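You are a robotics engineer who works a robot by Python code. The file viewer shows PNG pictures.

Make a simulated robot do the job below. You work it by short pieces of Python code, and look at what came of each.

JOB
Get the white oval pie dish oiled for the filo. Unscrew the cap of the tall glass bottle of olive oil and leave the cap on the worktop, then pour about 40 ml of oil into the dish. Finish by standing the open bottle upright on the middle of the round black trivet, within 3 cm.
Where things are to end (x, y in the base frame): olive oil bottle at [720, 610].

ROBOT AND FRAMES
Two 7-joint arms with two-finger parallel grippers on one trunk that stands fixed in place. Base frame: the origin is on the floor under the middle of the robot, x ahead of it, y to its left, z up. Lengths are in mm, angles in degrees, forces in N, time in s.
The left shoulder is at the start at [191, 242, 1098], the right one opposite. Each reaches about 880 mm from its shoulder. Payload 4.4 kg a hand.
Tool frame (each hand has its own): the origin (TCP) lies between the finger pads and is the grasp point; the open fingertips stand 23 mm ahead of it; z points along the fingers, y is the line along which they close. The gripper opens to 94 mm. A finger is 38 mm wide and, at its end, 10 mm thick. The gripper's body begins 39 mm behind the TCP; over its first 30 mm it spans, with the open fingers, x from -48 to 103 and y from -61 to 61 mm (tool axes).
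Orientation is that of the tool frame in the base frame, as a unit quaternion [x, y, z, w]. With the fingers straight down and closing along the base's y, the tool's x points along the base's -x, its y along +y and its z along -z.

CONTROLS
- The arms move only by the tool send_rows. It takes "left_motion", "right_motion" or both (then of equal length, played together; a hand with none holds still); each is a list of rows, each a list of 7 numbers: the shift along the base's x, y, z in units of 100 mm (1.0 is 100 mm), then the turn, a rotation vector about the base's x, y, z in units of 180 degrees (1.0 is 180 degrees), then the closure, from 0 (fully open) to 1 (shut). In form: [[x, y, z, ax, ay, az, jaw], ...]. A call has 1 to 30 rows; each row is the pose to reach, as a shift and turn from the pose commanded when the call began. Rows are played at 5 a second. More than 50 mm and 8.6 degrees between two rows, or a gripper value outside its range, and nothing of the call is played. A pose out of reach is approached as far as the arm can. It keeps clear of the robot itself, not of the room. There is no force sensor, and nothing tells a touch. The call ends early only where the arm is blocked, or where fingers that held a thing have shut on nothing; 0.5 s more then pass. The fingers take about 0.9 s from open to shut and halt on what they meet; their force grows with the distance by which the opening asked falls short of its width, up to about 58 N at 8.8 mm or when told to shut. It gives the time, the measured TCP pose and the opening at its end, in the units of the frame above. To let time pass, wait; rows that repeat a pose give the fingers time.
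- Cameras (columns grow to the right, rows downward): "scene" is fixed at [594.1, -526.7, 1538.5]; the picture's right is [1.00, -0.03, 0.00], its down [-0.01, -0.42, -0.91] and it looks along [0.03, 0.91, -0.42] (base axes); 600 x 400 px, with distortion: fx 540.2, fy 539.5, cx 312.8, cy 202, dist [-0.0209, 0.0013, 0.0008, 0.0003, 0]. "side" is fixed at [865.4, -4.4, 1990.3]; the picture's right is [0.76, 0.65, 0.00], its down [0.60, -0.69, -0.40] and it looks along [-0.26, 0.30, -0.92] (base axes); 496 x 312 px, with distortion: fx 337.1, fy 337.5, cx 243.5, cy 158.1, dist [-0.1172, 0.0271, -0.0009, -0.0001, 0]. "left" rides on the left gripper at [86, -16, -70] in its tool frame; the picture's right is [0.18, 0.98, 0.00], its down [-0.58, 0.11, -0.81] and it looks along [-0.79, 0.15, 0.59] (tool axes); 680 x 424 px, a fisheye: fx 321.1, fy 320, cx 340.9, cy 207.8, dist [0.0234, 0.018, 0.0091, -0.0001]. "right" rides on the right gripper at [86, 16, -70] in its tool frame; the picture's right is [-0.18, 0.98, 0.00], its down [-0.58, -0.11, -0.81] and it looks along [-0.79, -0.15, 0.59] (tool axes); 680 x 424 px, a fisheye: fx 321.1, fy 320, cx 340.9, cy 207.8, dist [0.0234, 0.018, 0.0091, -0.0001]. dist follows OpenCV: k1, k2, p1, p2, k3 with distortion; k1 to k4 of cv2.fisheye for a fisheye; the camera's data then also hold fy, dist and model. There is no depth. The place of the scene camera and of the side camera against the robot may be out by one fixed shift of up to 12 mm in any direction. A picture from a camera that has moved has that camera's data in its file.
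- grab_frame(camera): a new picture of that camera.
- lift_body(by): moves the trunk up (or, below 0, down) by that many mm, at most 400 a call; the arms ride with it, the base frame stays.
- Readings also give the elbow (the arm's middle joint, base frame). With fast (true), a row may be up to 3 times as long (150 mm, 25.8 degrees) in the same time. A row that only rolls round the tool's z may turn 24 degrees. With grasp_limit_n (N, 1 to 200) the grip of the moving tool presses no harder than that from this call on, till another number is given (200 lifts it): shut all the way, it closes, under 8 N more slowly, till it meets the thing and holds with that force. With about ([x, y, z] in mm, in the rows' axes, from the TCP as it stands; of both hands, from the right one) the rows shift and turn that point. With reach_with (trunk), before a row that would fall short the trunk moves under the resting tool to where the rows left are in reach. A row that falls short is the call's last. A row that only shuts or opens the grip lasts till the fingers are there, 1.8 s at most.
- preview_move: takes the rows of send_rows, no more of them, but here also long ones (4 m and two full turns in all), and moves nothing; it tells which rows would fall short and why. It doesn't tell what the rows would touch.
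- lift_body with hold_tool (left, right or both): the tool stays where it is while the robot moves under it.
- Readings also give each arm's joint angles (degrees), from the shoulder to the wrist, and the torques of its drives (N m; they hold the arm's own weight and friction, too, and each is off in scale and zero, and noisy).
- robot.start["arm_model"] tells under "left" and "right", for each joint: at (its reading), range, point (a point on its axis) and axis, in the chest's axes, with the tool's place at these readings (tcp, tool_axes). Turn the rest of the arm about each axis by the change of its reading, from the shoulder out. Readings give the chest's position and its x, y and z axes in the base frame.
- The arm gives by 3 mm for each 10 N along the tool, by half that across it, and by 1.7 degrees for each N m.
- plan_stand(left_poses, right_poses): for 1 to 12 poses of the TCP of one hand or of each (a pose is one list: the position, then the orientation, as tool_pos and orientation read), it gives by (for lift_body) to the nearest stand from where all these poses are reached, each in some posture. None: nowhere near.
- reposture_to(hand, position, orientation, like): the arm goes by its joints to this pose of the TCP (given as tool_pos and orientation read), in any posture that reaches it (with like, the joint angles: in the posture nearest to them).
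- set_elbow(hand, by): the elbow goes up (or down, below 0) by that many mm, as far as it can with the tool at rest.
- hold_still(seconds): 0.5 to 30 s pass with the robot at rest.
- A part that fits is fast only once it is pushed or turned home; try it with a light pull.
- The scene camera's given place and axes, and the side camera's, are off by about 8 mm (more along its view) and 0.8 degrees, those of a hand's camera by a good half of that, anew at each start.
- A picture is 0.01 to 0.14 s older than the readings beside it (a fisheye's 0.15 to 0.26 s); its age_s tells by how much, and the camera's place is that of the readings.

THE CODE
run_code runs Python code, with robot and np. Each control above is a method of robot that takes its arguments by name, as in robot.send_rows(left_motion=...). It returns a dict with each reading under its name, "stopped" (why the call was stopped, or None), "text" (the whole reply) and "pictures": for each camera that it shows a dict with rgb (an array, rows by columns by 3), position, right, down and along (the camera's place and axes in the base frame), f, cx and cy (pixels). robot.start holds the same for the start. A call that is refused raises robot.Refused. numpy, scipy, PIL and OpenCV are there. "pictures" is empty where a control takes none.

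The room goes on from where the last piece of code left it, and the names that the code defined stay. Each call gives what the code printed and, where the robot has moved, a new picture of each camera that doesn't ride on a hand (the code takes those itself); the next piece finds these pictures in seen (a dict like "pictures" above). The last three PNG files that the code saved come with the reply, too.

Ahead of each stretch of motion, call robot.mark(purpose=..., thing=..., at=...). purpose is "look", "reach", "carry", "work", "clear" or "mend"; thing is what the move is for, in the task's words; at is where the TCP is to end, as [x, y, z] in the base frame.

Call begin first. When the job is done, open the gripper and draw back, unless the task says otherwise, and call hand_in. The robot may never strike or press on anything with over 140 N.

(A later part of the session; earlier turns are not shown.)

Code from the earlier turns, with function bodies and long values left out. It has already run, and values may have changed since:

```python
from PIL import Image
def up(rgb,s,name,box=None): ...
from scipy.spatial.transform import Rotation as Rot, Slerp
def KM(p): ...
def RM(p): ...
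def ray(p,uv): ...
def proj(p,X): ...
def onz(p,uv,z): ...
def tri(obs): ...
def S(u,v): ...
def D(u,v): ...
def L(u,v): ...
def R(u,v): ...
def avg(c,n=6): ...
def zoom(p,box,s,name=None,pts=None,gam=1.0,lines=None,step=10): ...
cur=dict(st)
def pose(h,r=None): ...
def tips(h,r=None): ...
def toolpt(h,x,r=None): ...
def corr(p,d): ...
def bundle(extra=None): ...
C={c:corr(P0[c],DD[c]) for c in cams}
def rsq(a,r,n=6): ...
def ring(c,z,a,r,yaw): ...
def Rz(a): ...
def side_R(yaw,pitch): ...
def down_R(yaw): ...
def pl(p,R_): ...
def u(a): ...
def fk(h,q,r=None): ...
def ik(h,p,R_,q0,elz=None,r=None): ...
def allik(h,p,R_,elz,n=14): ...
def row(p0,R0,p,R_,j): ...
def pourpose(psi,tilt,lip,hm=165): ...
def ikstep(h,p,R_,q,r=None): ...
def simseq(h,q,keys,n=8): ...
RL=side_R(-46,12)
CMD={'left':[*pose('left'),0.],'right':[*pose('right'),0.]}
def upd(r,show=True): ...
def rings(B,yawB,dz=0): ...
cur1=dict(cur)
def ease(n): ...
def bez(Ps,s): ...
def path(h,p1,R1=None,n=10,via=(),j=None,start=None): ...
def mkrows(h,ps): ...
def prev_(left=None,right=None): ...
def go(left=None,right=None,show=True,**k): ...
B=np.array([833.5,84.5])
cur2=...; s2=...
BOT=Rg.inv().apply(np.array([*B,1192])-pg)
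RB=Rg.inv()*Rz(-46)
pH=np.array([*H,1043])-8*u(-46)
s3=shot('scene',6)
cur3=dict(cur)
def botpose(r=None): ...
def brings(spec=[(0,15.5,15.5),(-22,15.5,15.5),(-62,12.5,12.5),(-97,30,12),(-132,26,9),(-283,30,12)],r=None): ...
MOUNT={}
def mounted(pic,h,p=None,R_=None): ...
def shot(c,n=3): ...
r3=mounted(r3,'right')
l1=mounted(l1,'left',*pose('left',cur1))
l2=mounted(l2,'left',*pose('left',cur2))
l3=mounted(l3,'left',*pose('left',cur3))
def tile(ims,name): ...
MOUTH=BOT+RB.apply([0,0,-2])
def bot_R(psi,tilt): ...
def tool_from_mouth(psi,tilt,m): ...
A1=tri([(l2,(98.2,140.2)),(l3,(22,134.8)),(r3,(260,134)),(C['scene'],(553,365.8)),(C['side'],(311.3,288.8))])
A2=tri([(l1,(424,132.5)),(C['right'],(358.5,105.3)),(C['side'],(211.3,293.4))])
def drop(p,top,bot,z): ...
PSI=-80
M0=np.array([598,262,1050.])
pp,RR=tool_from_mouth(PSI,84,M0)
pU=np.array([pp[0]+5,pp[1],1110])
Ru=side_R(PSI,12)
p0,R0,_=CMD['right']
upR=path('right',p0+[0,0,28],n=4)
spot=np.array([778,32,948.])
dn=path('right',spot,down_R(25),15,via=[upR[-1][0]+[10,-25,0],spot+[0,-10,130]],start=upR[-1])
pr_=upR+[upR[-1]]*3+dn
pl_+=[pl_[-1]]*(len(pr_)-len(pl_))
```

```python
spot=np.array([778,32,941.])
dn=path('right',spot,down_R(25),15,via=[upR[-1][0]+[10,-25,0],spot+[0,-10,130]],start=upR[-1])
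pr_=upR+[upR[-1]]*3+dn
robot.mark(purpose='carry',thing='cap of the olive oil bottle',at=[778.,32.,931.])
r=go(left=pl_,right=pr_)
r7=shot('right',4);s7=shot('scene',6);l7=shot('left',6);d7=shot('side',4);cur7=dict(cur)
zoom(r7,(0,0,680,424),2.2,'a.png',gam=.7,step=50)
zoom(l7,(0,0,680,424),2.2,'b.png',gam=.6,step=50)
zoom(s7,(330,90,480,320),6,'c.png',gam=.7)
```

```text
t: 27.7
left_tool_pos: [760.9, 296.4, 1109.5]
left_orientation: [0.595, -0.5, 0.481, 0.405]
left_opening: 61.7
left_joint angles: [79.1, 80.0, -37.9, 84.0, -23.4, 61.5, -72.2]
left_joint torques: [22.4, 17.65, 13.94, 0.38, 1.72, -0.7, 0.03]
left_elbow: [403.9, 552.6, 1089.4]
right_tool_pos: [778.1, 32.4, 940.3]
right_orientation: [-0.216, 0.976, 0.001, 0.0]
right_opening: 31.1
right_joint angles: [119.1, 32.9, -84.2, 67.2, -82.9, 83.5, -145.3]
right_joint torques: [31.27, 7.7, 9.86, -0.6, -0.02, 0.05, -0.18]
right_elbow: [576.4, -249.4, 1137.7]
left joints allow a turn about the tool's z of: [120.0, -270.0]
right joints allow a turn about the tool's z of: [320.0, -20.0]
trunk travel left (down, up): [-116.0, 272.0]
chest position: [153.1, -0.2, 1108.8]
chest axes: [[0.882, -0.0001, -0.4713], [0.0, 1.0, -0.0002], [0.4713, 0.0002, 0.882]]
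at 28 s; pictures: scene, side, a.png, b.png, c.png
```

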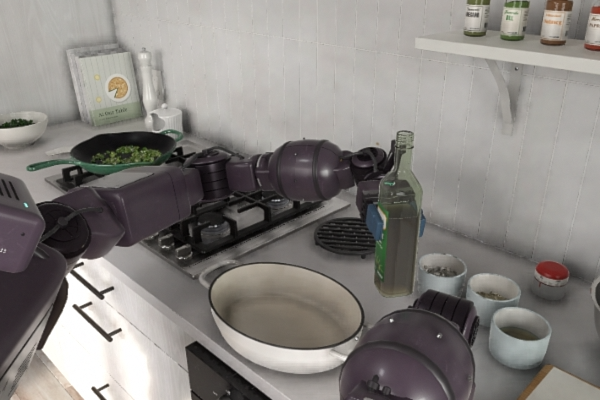

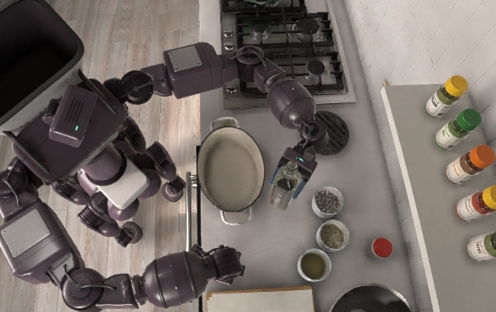

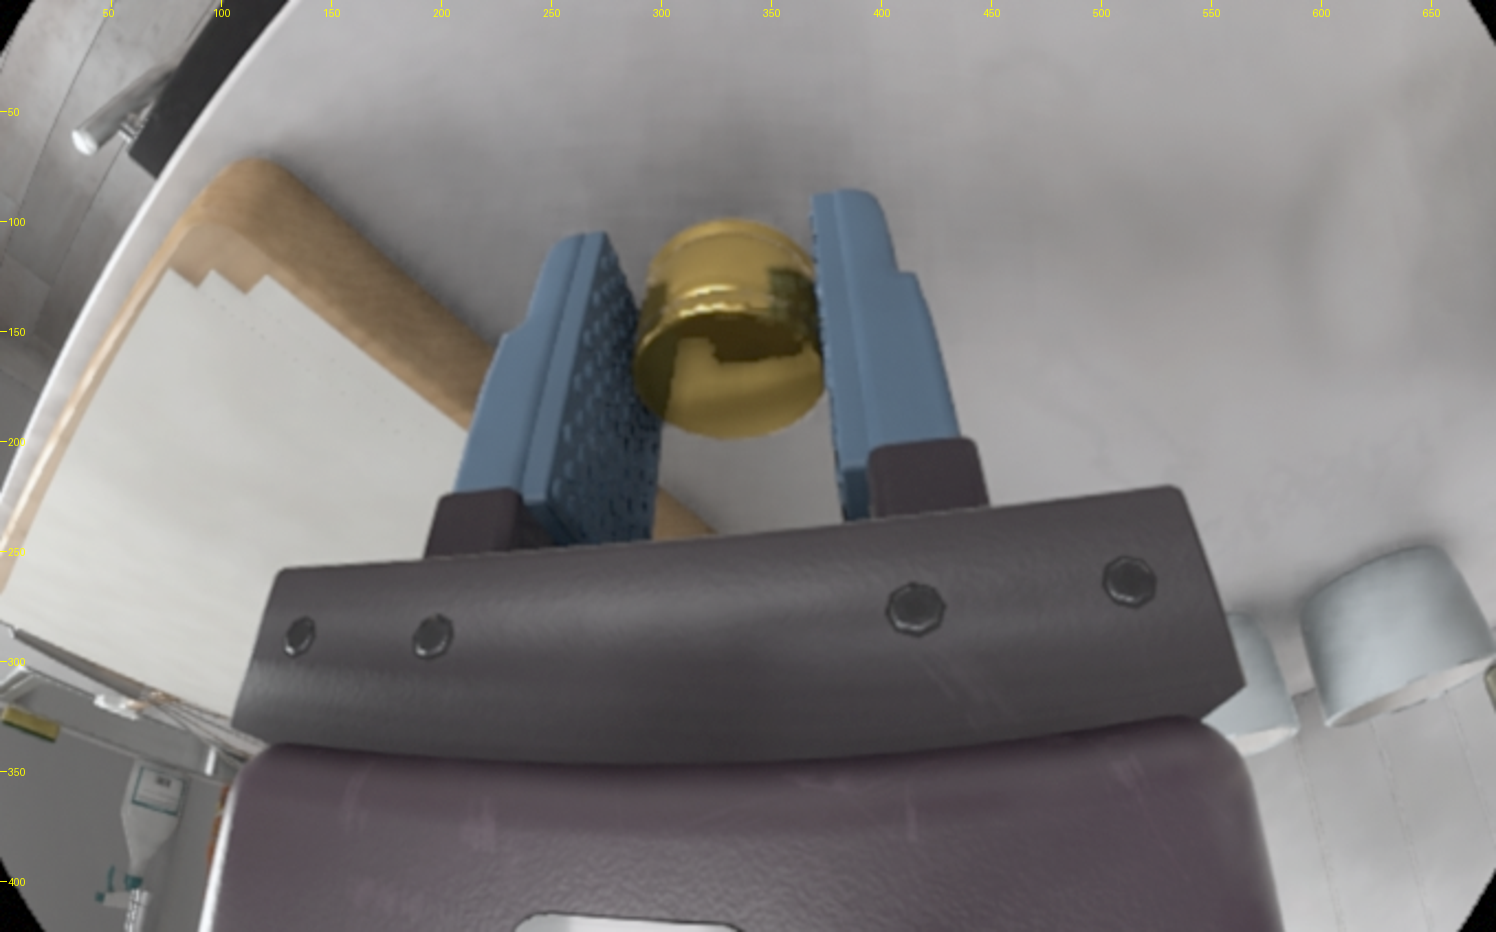

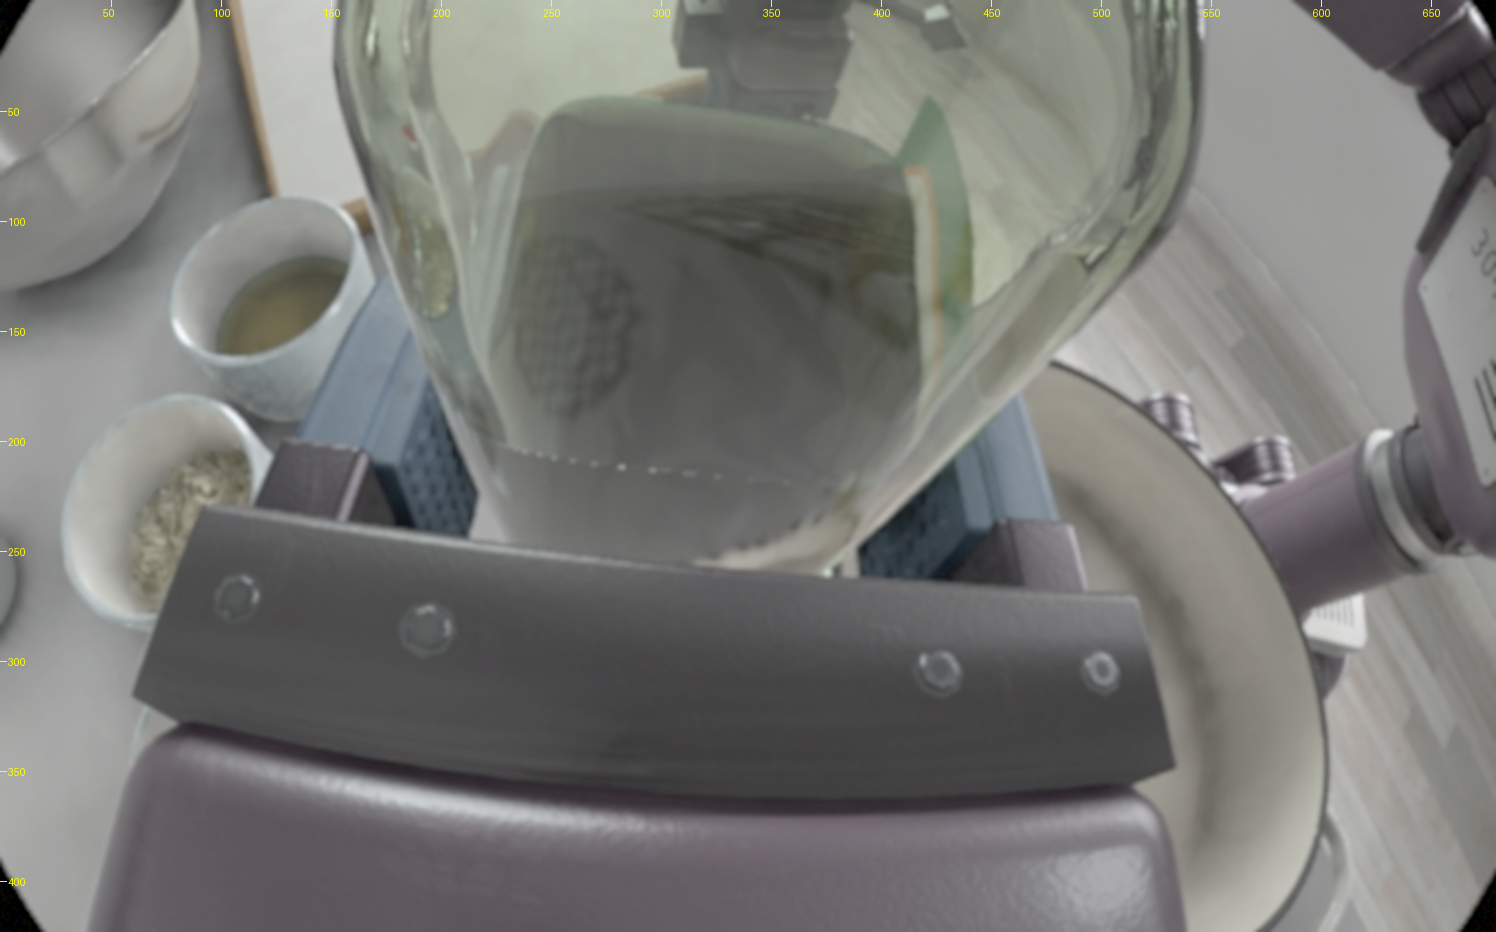

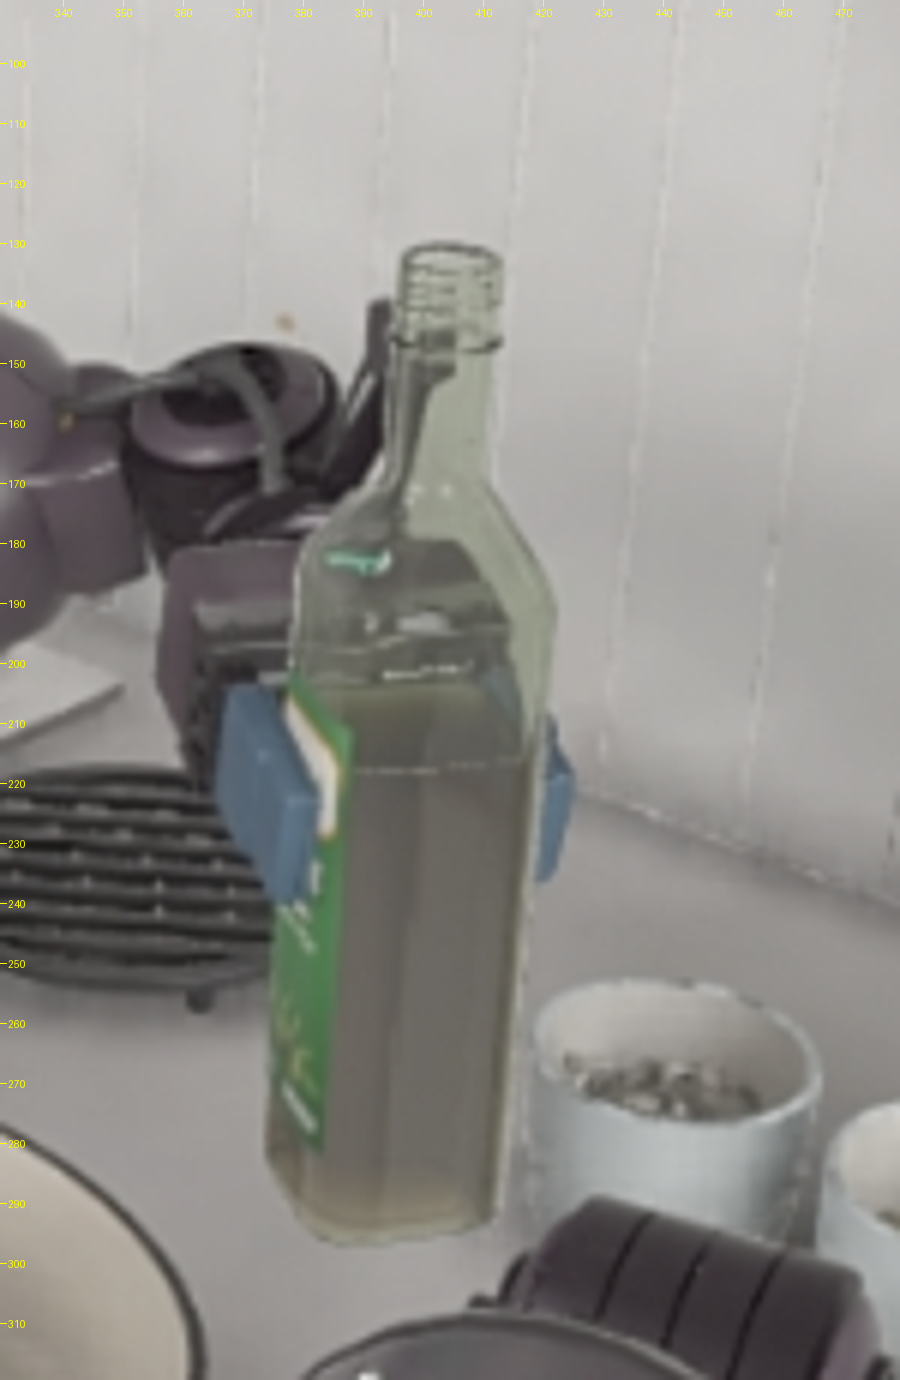

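```python
A2=tri([(l1,(424,132.5)),(C['right'],(358.5,105.3)),(C['side'],(211.3,293.4)),(r7,(120.5,124.5))]);print(A2)
A3=tri([(l1,(424,132.5)),(r7,(120.5,124.5))]);print(A3)
zoom(r7,(60,50,240,210),6,'a.png',gam=.6)
tile([zoom(s7,(355,120,435,305),7,None,gam=.7,lines=[proj(s7,q) for q in brings([(-2,13.5,13.5),(-23,15,15),(-62,12.5,12.5),(-97,30,12),(-133,26,9),(-285,30,12)])]),zoom(s7,(355,120,435,305),7,None,gam=.7)],'b.png')
print(drop(r7,(170,147),(183,134),A3[0][2]-1))
```

```text
(array([787.17, -53.1 , 921.81]), array([2.29, 3.29, 1.51, 2.9 ]))
(array([784.39, -51.29, 922.7 ]), array([1.58, 1.58]))
[795.06 -28.03 911.29]
at 28 s; pictures: a.png, b.png
```

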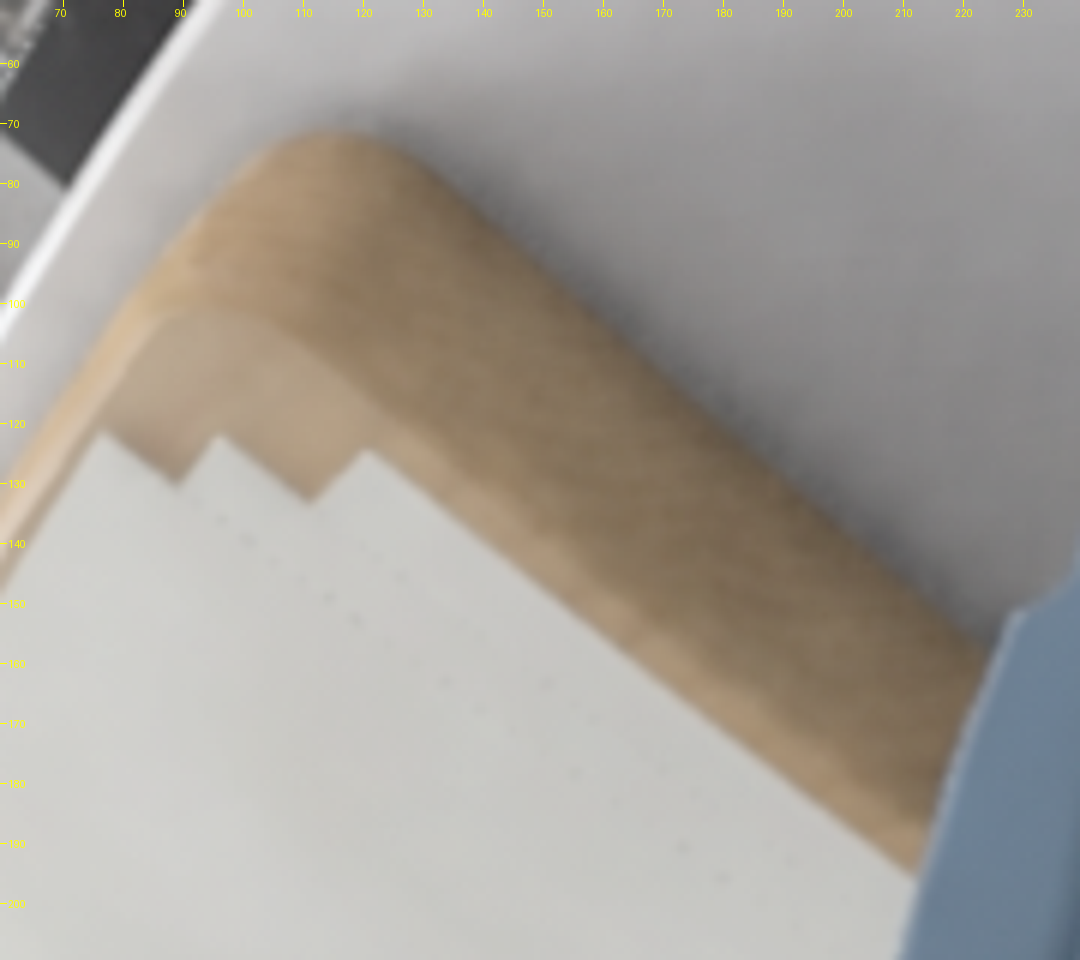

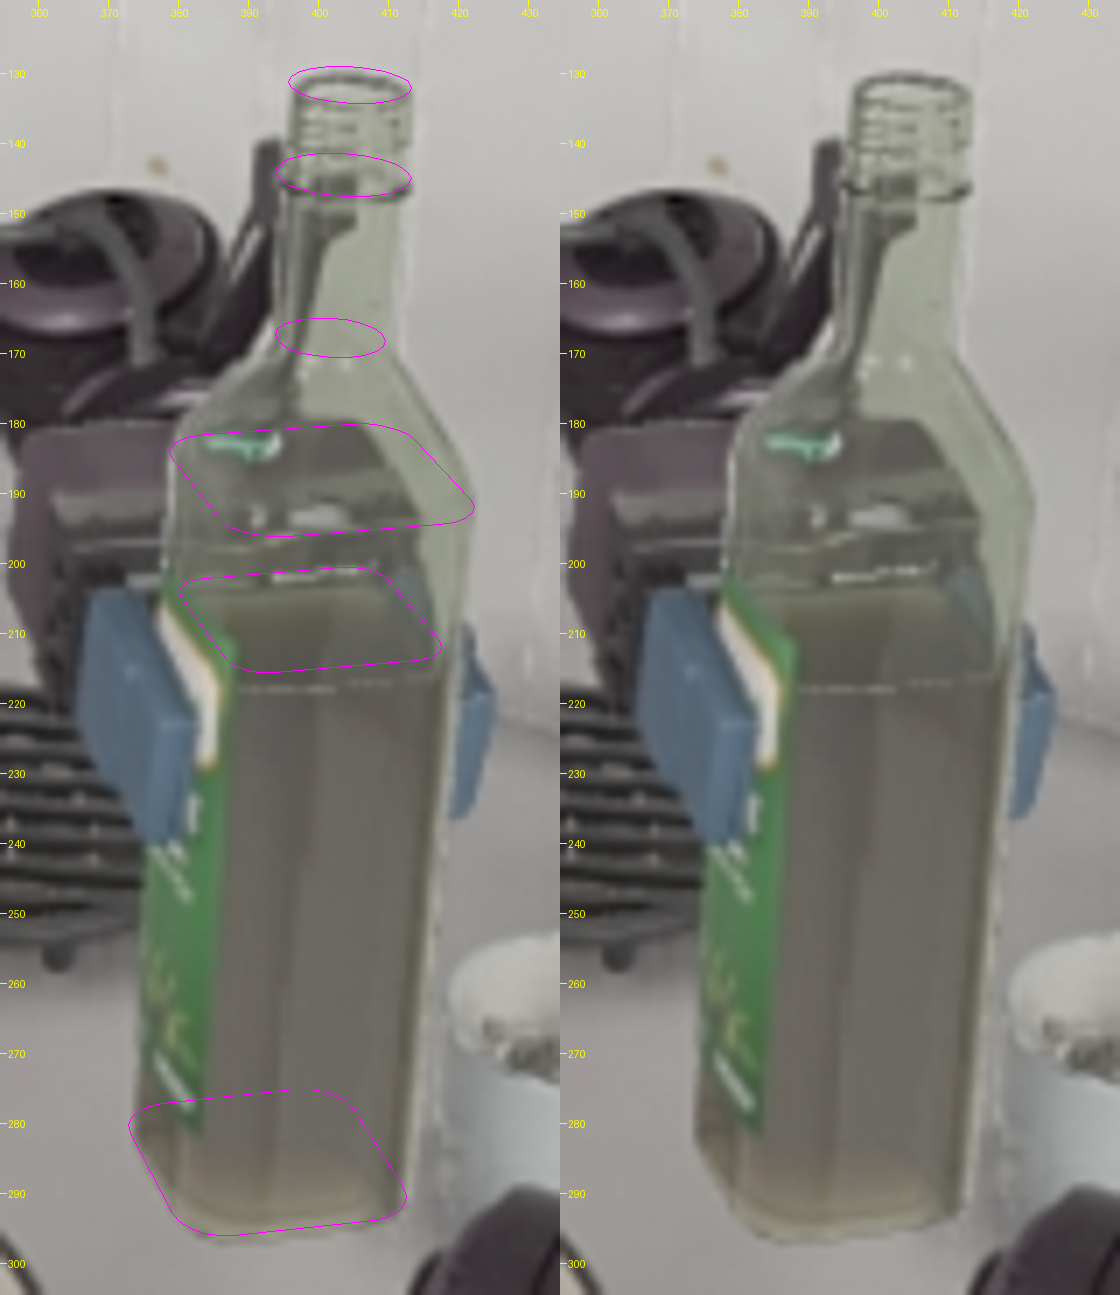

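```python
print(drop(r7,(170,154),(190,131),A3[0][2]-1.5))
sp=np.array([778,32,930.5])
r=go(right=path('right',sp,n=4))
r8=shot('right',2)
tile([zoom(q,(240,60,440,230),3.5,None,gam=.7,step=20) for q in(r7,r8)],'a.png')
```

```text
[800.63 -28.04 902.96]
t: 28.7
left_tool_pos: [761.1, 296.3, 1109.1]
left_orientation: [0.596, -0.499, 0.482, 0.405]
left_opening: 61.7
left_joint angles: [79.1, 80.0, -38.0, 84.0, -23.4, 61.5, -72.2]
left_joint torques: [23.15, 18.32, 14.15, 1.0, 1.74, -0.71, 0.06]
left_elbow: [405.3, 554.9, 1087.7]
right_tool_pos: [776.8, 31.8, 929.9]
right_orientation: [-0.216, 0.976, 0.002, -0.001]
right_opening: 31.1
right_joint angles: [118.3, 32.6, -84.5, 67.2, -83.4, 82.6, -145.2]
right_joint torques: [31.26, 7.58, 9.88, -0.59, -0.07, 0.06, -0.14]
right_elbow: [576.9, -248.8, 1132.1]
right joints allow a turn about the tool's z of: [320.0, -20.0]
trunk travel left (down, up): [-116.0, 272.0]
chest position: [153.2, -0.2, 1108.7]
chest axes: [[0.8818, -0.0001, -0.4716], [0.0, 1.0, -0.0002], [0.4716, 0.0002, 0.8818]]
at 29 s; pictures: scene, side, a.png
```

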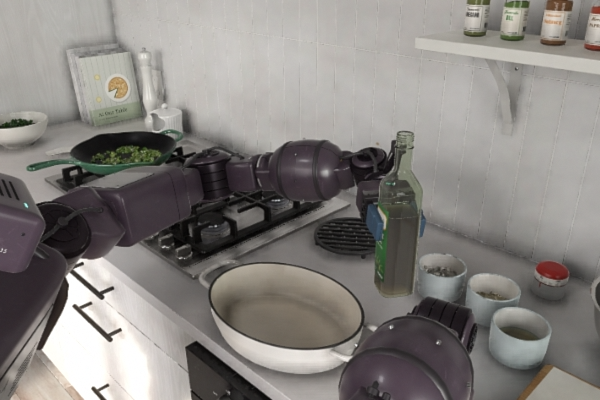

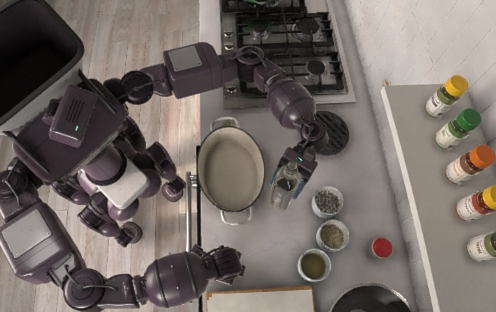

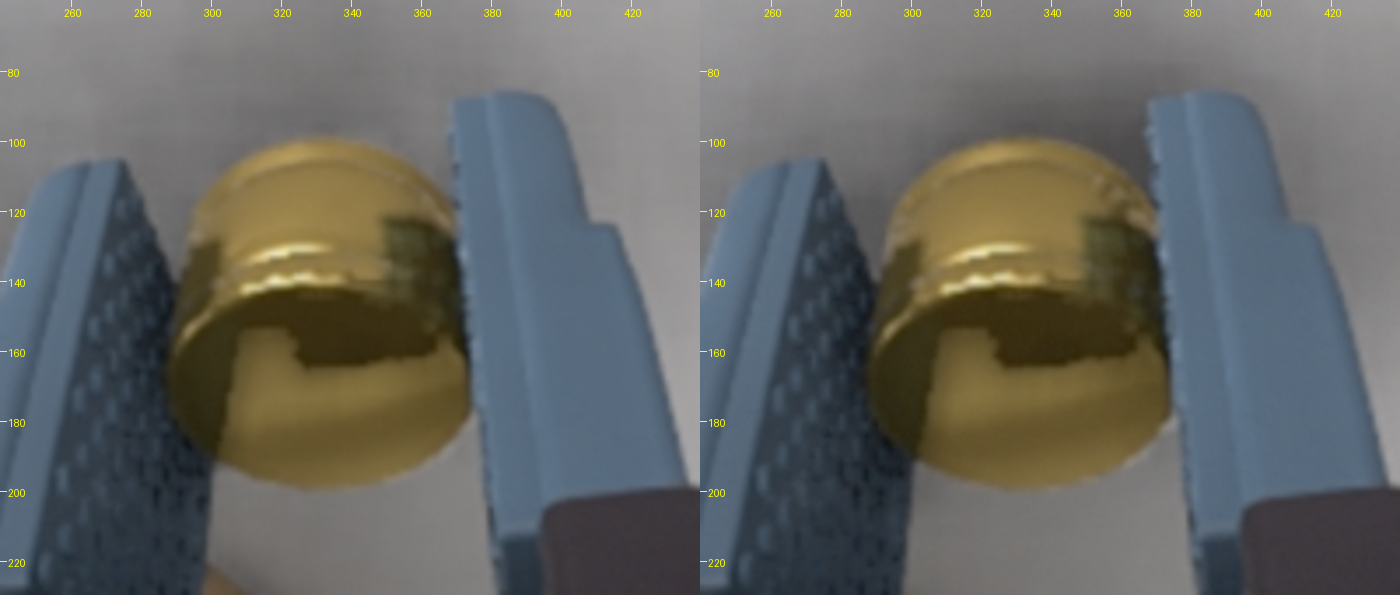

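```python
sp=np.array([778,32,927.])
r=go(right=path('right',sp,n=2))
r9=shot('right',2)
tile([zoom(q,(240,60,440,230),3.5,None,gam=.7,step=20) for q in(r8,r9)],'a.png')
```

```text
t: 29.3
left_tool_pos: [760.7, 296.7, 1108.4]
left_orientation: [0.595, -0.5, 0.481, 0.405]
left_opening: 61.7
left_joint angles: [79.1, 80.0, -38.0, 84.0, -23.4, 61.5, -72.2]
left_joint torques: [23.18, 18.15, 14.26, 0.92, 1.71, -0.71, 0.06]
left_elbow: [405.3, 554.9, 1087.7]
right_tool_pos: [777.2, 32.1, 927.1]
right_orientation: [-0.216, 0.976, 0.002, -0.001]
right_opening: 31.1
right_joint angles: [118.1, 32.6, -84.6, 67.1, -83.5, 82.5, -145.3]
right_joint torques: [31.53, 7.48, 9.92, -1.07, -0.04, 0.09, -0.2]
right_elbow: [576.5, -249.4, 1132.9]
right joints allow a turn about the tool's z of: [320.0, -20.0]
trunk travel left (down, up): [-116.0, 272.0]
chest position: [153.3, -0.3, 1108.7]
chest axes: [[0.8817, -0.0001, -0.4717], [0.0, 1.0, -0.0001], [0.4717, 0.0001, 0.8817]]
at 29 s; pictures: scene, side, a.png
```

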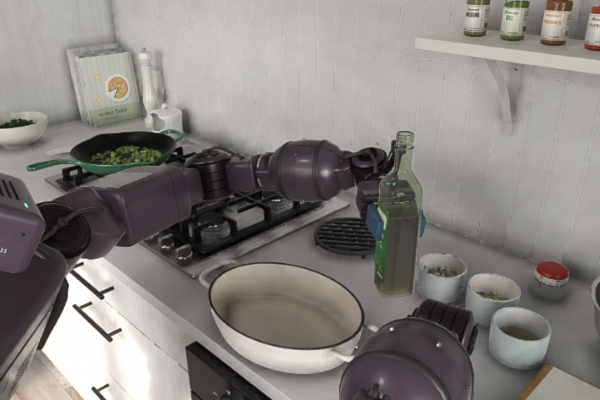

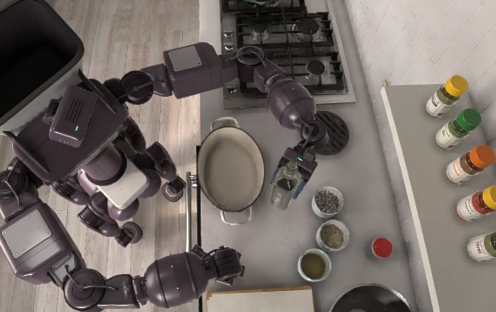

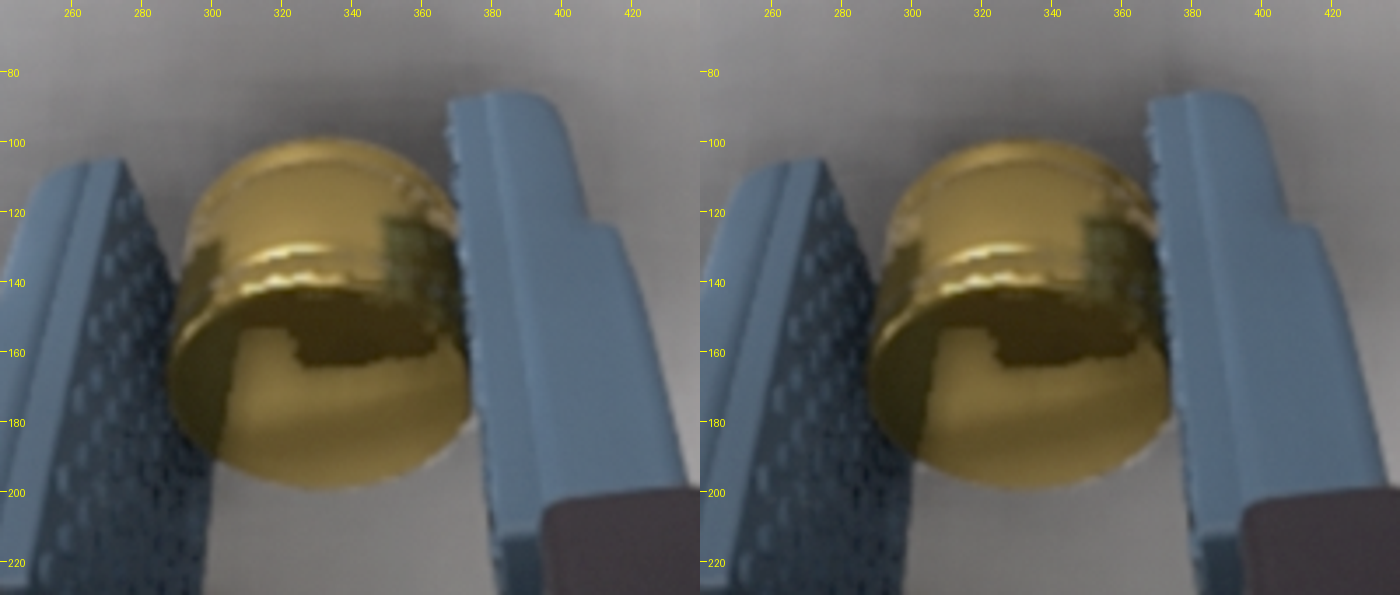

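```python
sp=np.array([778,32,924.])
r=go(right=path('right',sp,n=2),show=False);print(cur['right_tool_pos'],cur['right_joint torques'])
r10=shot('right',2)
robot.mark(purpose='clear',thing='cap of the olive oil bottle',at=[640.,-170.,1010.])
Rr=CMD['right'][1];op=(sp,Rr,.4)
back=np.array([640,-170,1010.])
ps=[op]+path('right',back,down_R(25),12,via=[sp+[0,0,70],sp+[0,0,110]],j=0,start=op)
t=prev_(right=ps)
if 'every row' in t:
    r=go(right=ps)
r11=shot('right',2);s11=shot('scene',8);d11=shot('side',8);l11=shot('left',8);cur11=dict(cur)
tile([zoom(q,(240,60,440,230),3.5,None,gam=.7,step=20) for q in(r9,r10)],'a.png')
zoom(r11,(0,0,680,424),2,'b.png',gam=.7,step=50)
```

```text
[777.4, 33.0, 925.5] [29.72, 7.93, 9.31, -0.6, -0.07, -0.01, -0.17]
every row is in reach
t: 33.9
left_tool_pos: [760.8, 296.4, 1108.5]
left_orientation: [0.596, -0.5, 0.48, 0.405]
left_opening: 61.7
left_joint angles: [79.1, 79.9, -38.0, 83.9, -23.5, 61.5, -72.2]
left_joint torques: [22.68, 17.66, 13.99, 0.44, 1.74, -0.62, 0.02]
left_elbow: [403.3, 548.0, 1090.9]
right_tool_pos: [640.2, -171.3, 1009.2]
right_orientation: [-0.216, 0.976, 0.001, -0.003]
right_opening: 91.5
right_joint angles: [119.0, 72.5, -81.5, 113.9, -78.6, 84.8, -137.8]
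right_joint torques: [21.9, 5.14, 10.38, -1.77, 0.08, 0.21, -0.18]
right_elbow: [476.5, -476.8, 1196.8]
right joints allow a turn about the tool's z of: [310.0, -30.0]
trunk travel left (down, up): [-116.0, 272.0]
chest position: [153.1, -0.2, 1109.0]
chest axes: [[0.8822, -0.0002, -0.471], [0.0001, 1.0, -0.0002], [0.471, 0.0001, 0.8822]]
at 34 s; pictures: scene, side, a.png, b.png
```

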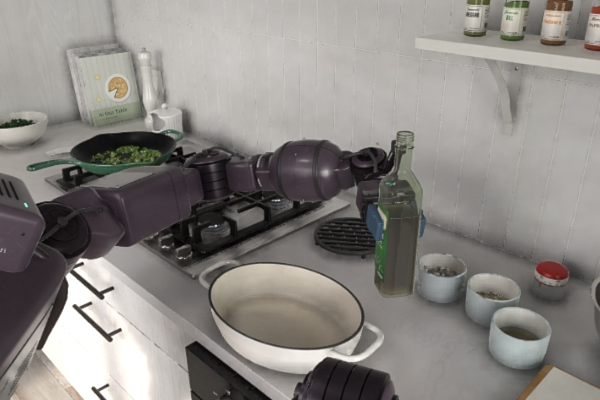

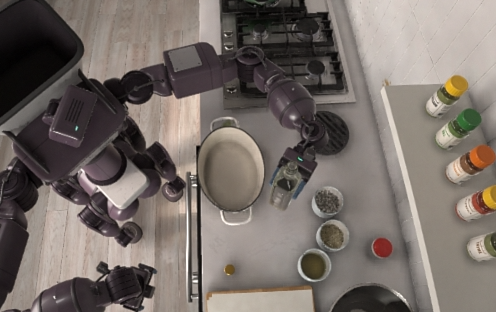

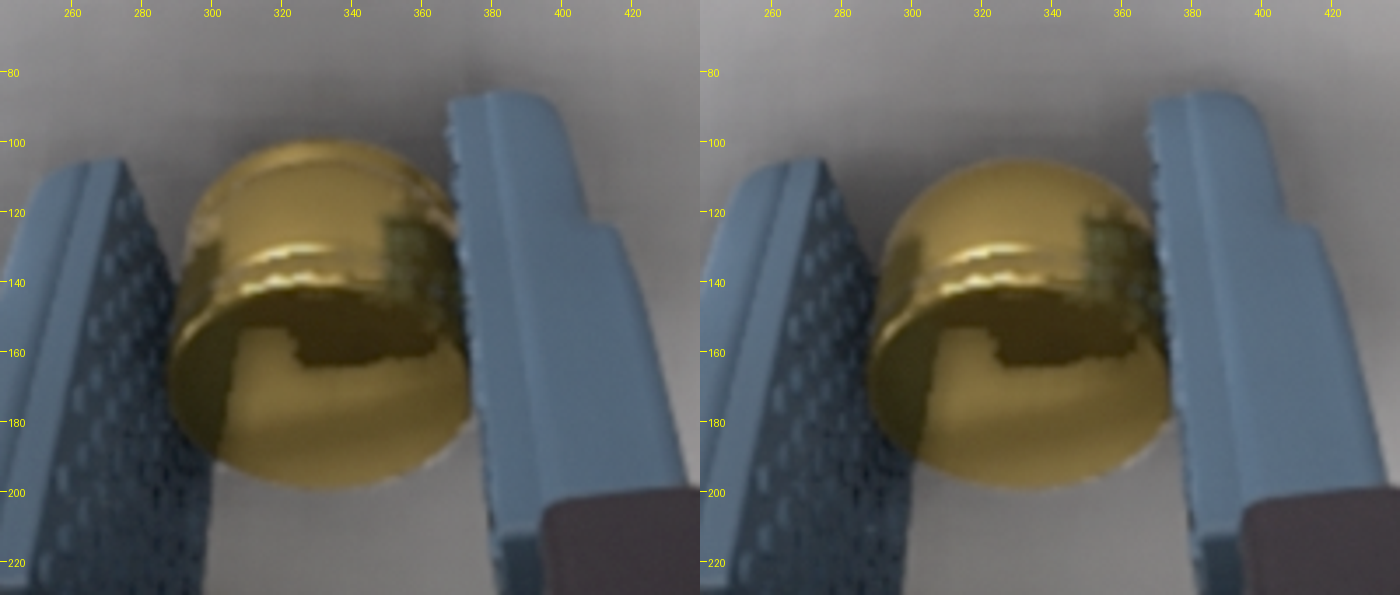

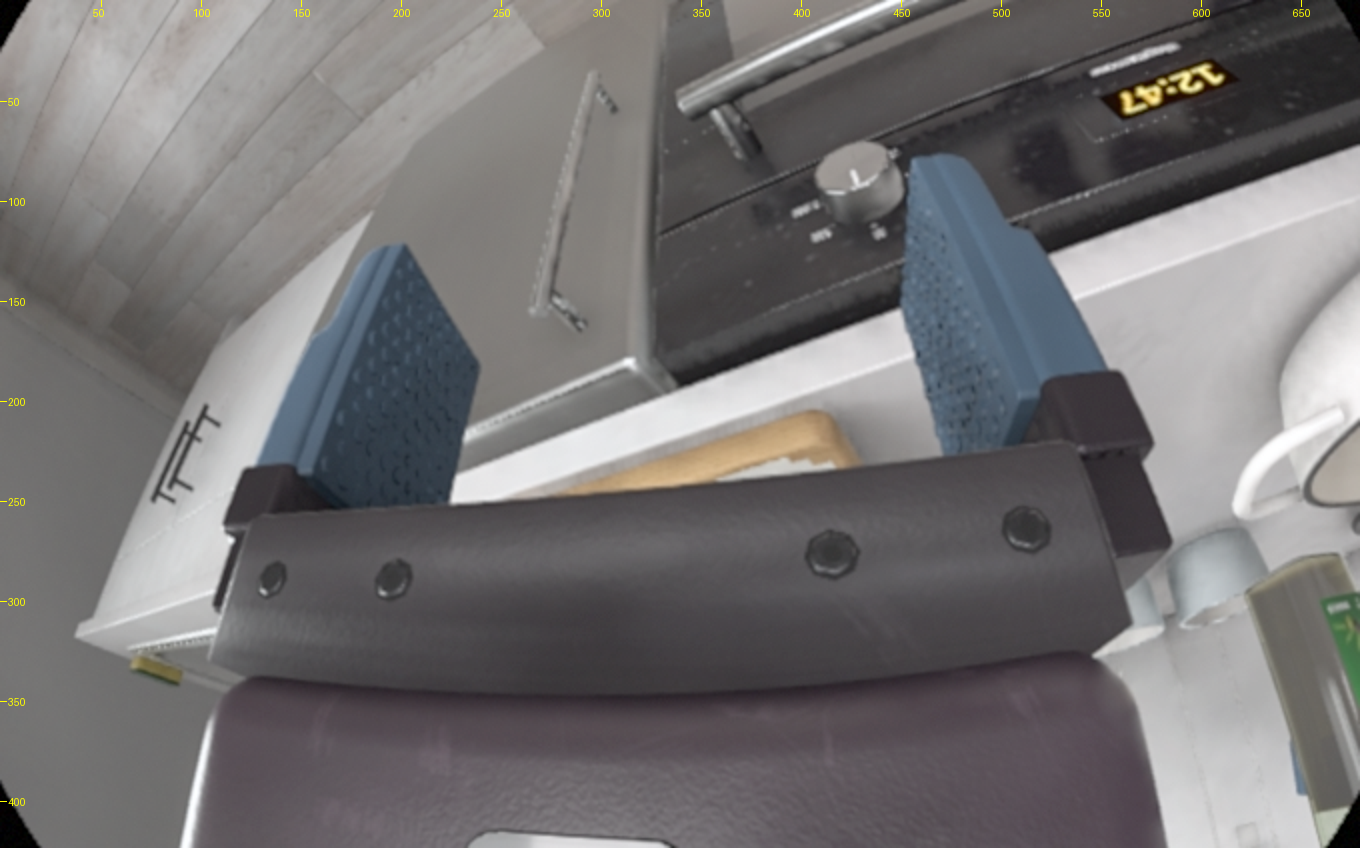

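```python
# left camera in the bottle's frame (origin cap top, x away from hand, z up)
def camB(pic):
    q=dict(pic);q['position']=RB.inv().apply(MOUNT['left'][0]-BOT);q['right'],q['down'],q['along']=(RB.inv().as_matrix()@MOUNT['left'][1]).T;return q
cb=camB(l11);print(cb['position'],cb['along'])
zoom(l2,(140,20,560,270),3.7,'a.png',gam=.6,step=20)
out=[(252,55),(270,48),(300,48),(340,52),(380,60),(405,73),(414,100),(417,150),(416,190),(410,208),(390,221),(350,219),(300,214),(250,207),(228,190),(225,160),(232,110),(240,70)]
print(np.array([onz(cb,uv,-135) for uv in out])[:,:2].T)
out1=[(293,33),(320,36),(350,41),(360,48),(361,65),(362,82),(355,91),(320,87.5),(285,83),(279,70),(284,52),(288,38)]
print(Rz(46).apply(np.array([onz(l1,uv,1057) for uv in out1])-[*B,0])[:,:2].T)
def enh(p,box,s,lo=2,hi=98,step=20):
    a=p['rgb'].astype(float);sub=a[box[1]:box[3],box[0]:box[2]];l,h=np.percentile(sub,[lo,hi]);return zoom(np.clip((a-l)/(h-l)*255,0,255).astype(np.uint8),box,s,step=step,gam=.8)
tile([enh(l1,(255,10,400,120),6,step=10),enh(s11,(370,120,430,240),7,step=10)],'b.png')
tile([enh(s2,(435,225,515,345),7,step=10),enh(s3,(385,245,465,375),7,step=10),enh(s11,(365,250,425,305),7,step=10)],'c.png')
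```

```text
[-55.88   7.67 -71.45] [ 0.41 -0.16 -0.9 ]
[[ 19.09  23.27  25.04  26.05  25.75  21.87  10.43  -7.84 -19.89 -24.93
  -28.75 -29.27 -29.33 -28.97 -25.53 -18.02  -3.02  12.05]
 [ 24.47  19.8   10.85  -1.52 -14.38 -22.4  -24.19 -23.26 -21.96 -20.06
  -14.96  -5.73   5.21  16.06  21.52  23.72  25.25  26.47]]
[[ 18.46  19.13  18.9   13.14  -3.97 -19.19 -27.61 -29.01 -28.94 -18.92
   -2.23  12.37]
 [ 18.82   1.51 -18.03 -24.59 -25.09 -25.56 -21.49  -1.98  17.25  22.04
   21.58  21.18]]
at 34 s; pictures: a.png, b.png, c.png
```

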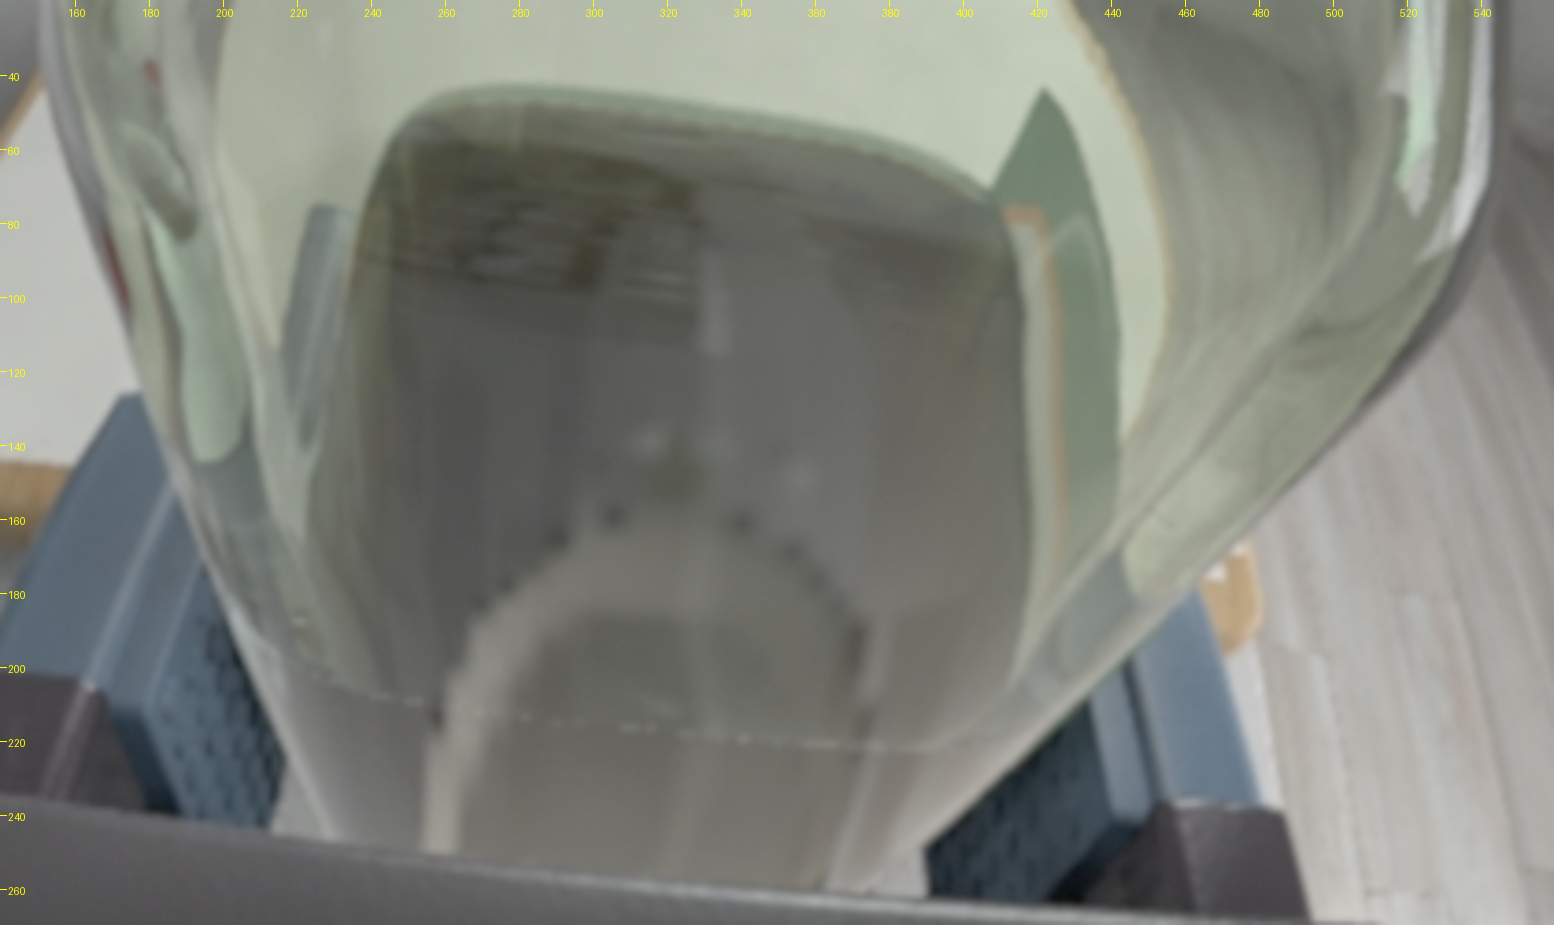

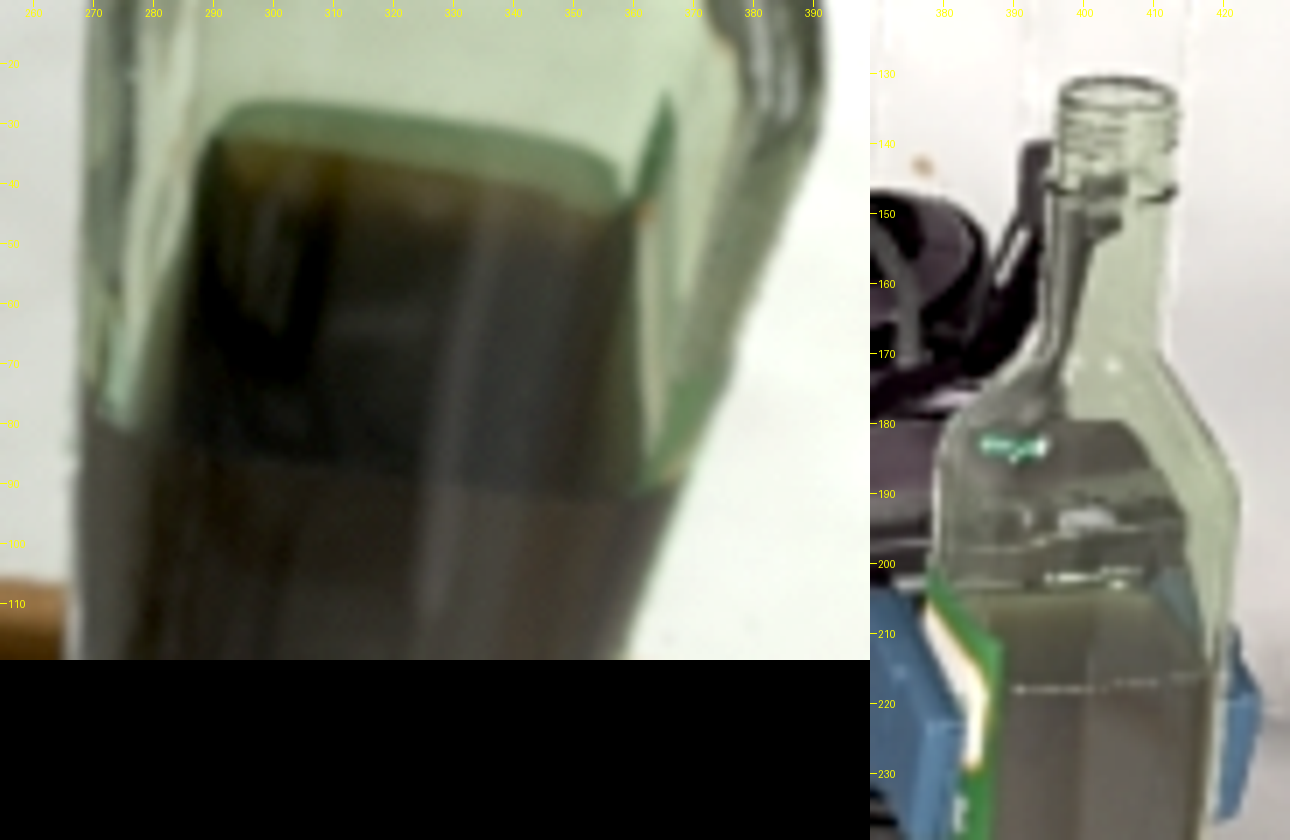

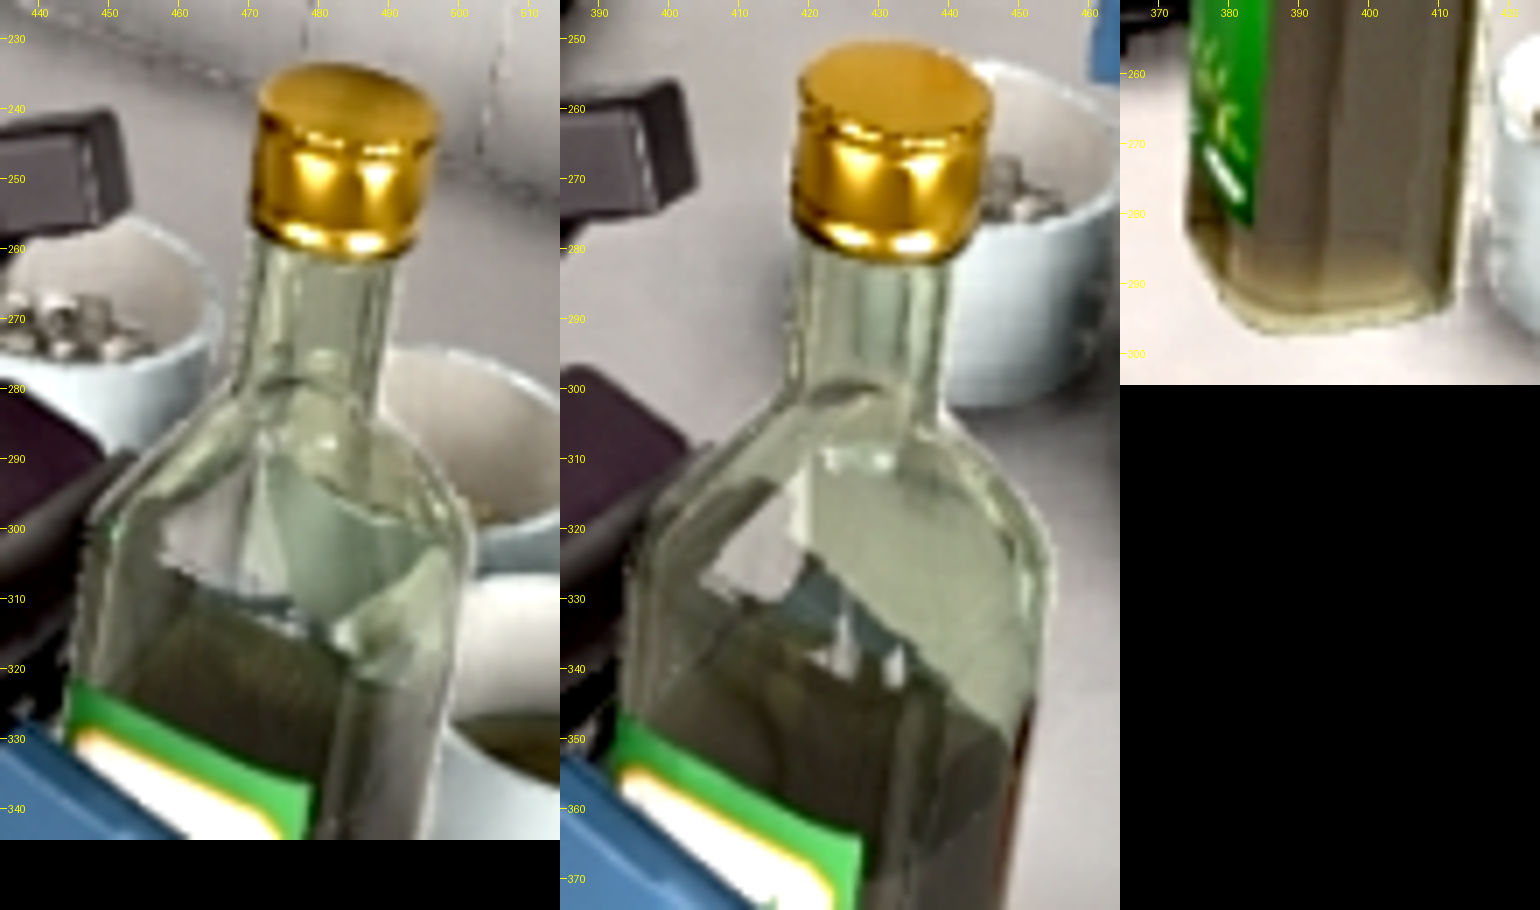

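```python
def mkvox(a=25.8,rc=11.5,rn=10.3,zb=-281,zs=-99,zn=-66,zt=-3):
    g=np.arange(-29.5,30,1.);zz=np.arange(zb+.5,zt,1.);Xg,Yg,Zg=np.meshgrid(g,g,zz,indexing='ij')
    Pn=np.c_[Xg.ravel(),Yg.ravel(),Zg.ravel()];Pn+=np.random.default_rng(1).uniform(-.5,.5,Pn.shape)
    s=np.clip((Pn[:,2]-zs)/(zn-zs),0,1);s=.5*s+.5*s*s
    aa=a+(rn-a)*s;rr=rc+(rn-rc)*s
    dx=np.maximum(np.abs(Pn[:,0])-(aa-rr),0);dy=np.maximum(np.abs(Pn[:,1])-(aa-rr),0)
    return Pn[np.hypot(dx,dy)<=rr].astype(np.float32)
VX=mkvox();V0=(VX[:,2]<-135.5).sum()/1000;print(len(VX)/1000,V0)
# bottle frame: tilting by +t about x sends the top towards -y; up = (0, sin t, cos t)
def upv(t): return np.array([0,np.sin(np.radians(t)),np.cos(np.radians(t))])
LIP=np.array([0,-10.3,-3])
def level(up,V): return np.partition(VX@up.astype(np.float32),int(V*1000))[int(V*1000)]
for t in[60,70,74,76,78,80,81,82,83,84,85]:
    print(t,'out',round(V0-((VX-LIP)@upv(t)<0).sum()/1000,1),'head',round(level(upv(t),V0)-LIP@upv(t),1),round(level(upv(t),V0-40)-LIP@upv(t),1))
q=np.array(cur['left_joint angles'])
for zm in(1060,1085):
    pp,RR=tool_from_mouth(PSI,83,[598,262,zm])
    simseq('left',q,[('pour',pp,RR)],16)
```

```text
533.51 370.904
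60 out -156.7 head -57.3 -65.2
70 out -152.2 head -34.9 -40.8
74 out -137.7 head -25.1 -30.3
76 out -124.8 head -20.0 -24.8
78 out -106.2 head -14.7 -19.2
80 out -79.0 head -9.2 -13.2
81 out -60.4 head -6.4 -10.2
82 out -36.6 head -3.4 -7.1
83 out -6.4 head -0.6 -4.1
84 out 26.6 head 2.3 -1.2
85 out 59.9 head 5.1 1.7
pour [ 755.  297. 1042.] [  55.   67.  -12.   92.  -37.   48. -152.] [370. 546. 971.]
pour [ 755.  297. 1067.] [  56.   69.  -12.   93.  -37.   48. -150.] [374. 549. 984.]
at 34 s; pictures: none, as the robot has not moved
```

```python
pp,RR=tool_from_mouth(PSI,83,[598,262,1065])
for ez in(1170,1200,1240):
    q,e,el=ik('left',CMD['left'][0],CMD['left'][1],np.array(cur['left_joint angles']),ez);print(q.round(),el.round())
    simseq('left',q,[('pour',pp,RR),('up',pU,Ru),('triv',[714,615,1043],side_R(-40,12))],12)
```

```text
[104.  88. -77.  85.  -1.  58. -89.] [ 400.  550. 1170.]
pour [ 755.  297. 1047.] [  75.   86.  -52.   93.    7.   42. -184.] [ 374.  571. 1100.]
up [ 760.  297. 1110.] [105.  88. -78.  85.  -1.  58. -89.] [ 400.  550. 1171.]
triv [ 714.  615. 1043.] [  86.  106.  -84.   72.   23.   55. -107.] [ 286.  595. 1186.]
[118.  88. -96.  85.   7.  58. -95.] [ 402.  543. 1200.]
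pour [ 755.  297. 1047.] [  91.   89.  -74.   94.   20.   44. -194.] [ 380.  566. 1139.]
up [ 760.  297. 1110.] [118.  88. -96.  85.   7.  58. -95.] [ 402.  542. 1200.]
triv [ 714.  615. 1043.] [ 103.  106. -103.   72.   25.   55. -108.] [ 290.  593. 1192.]
[ 135.   86. -120.   85.   19.   60. -104.] [ 407.  526. 1240.]
pour [ 755.  297. 1047.] [ 110.   90.  -99.   94.   32.   47. -203.] [ 390.  555. 1178.]
up [ 760.  297. 1110.] [ 135.   86. -120.   85.   19.   60. -104.] [ 407.  526. 1239.]
triv [ 714.  615. 1043.] [ 125.  105. -127.   71.   28.   56. -111.] [ 296.  589. 1203.]
at 34 s; pictures: none, as the robot has not moved
```

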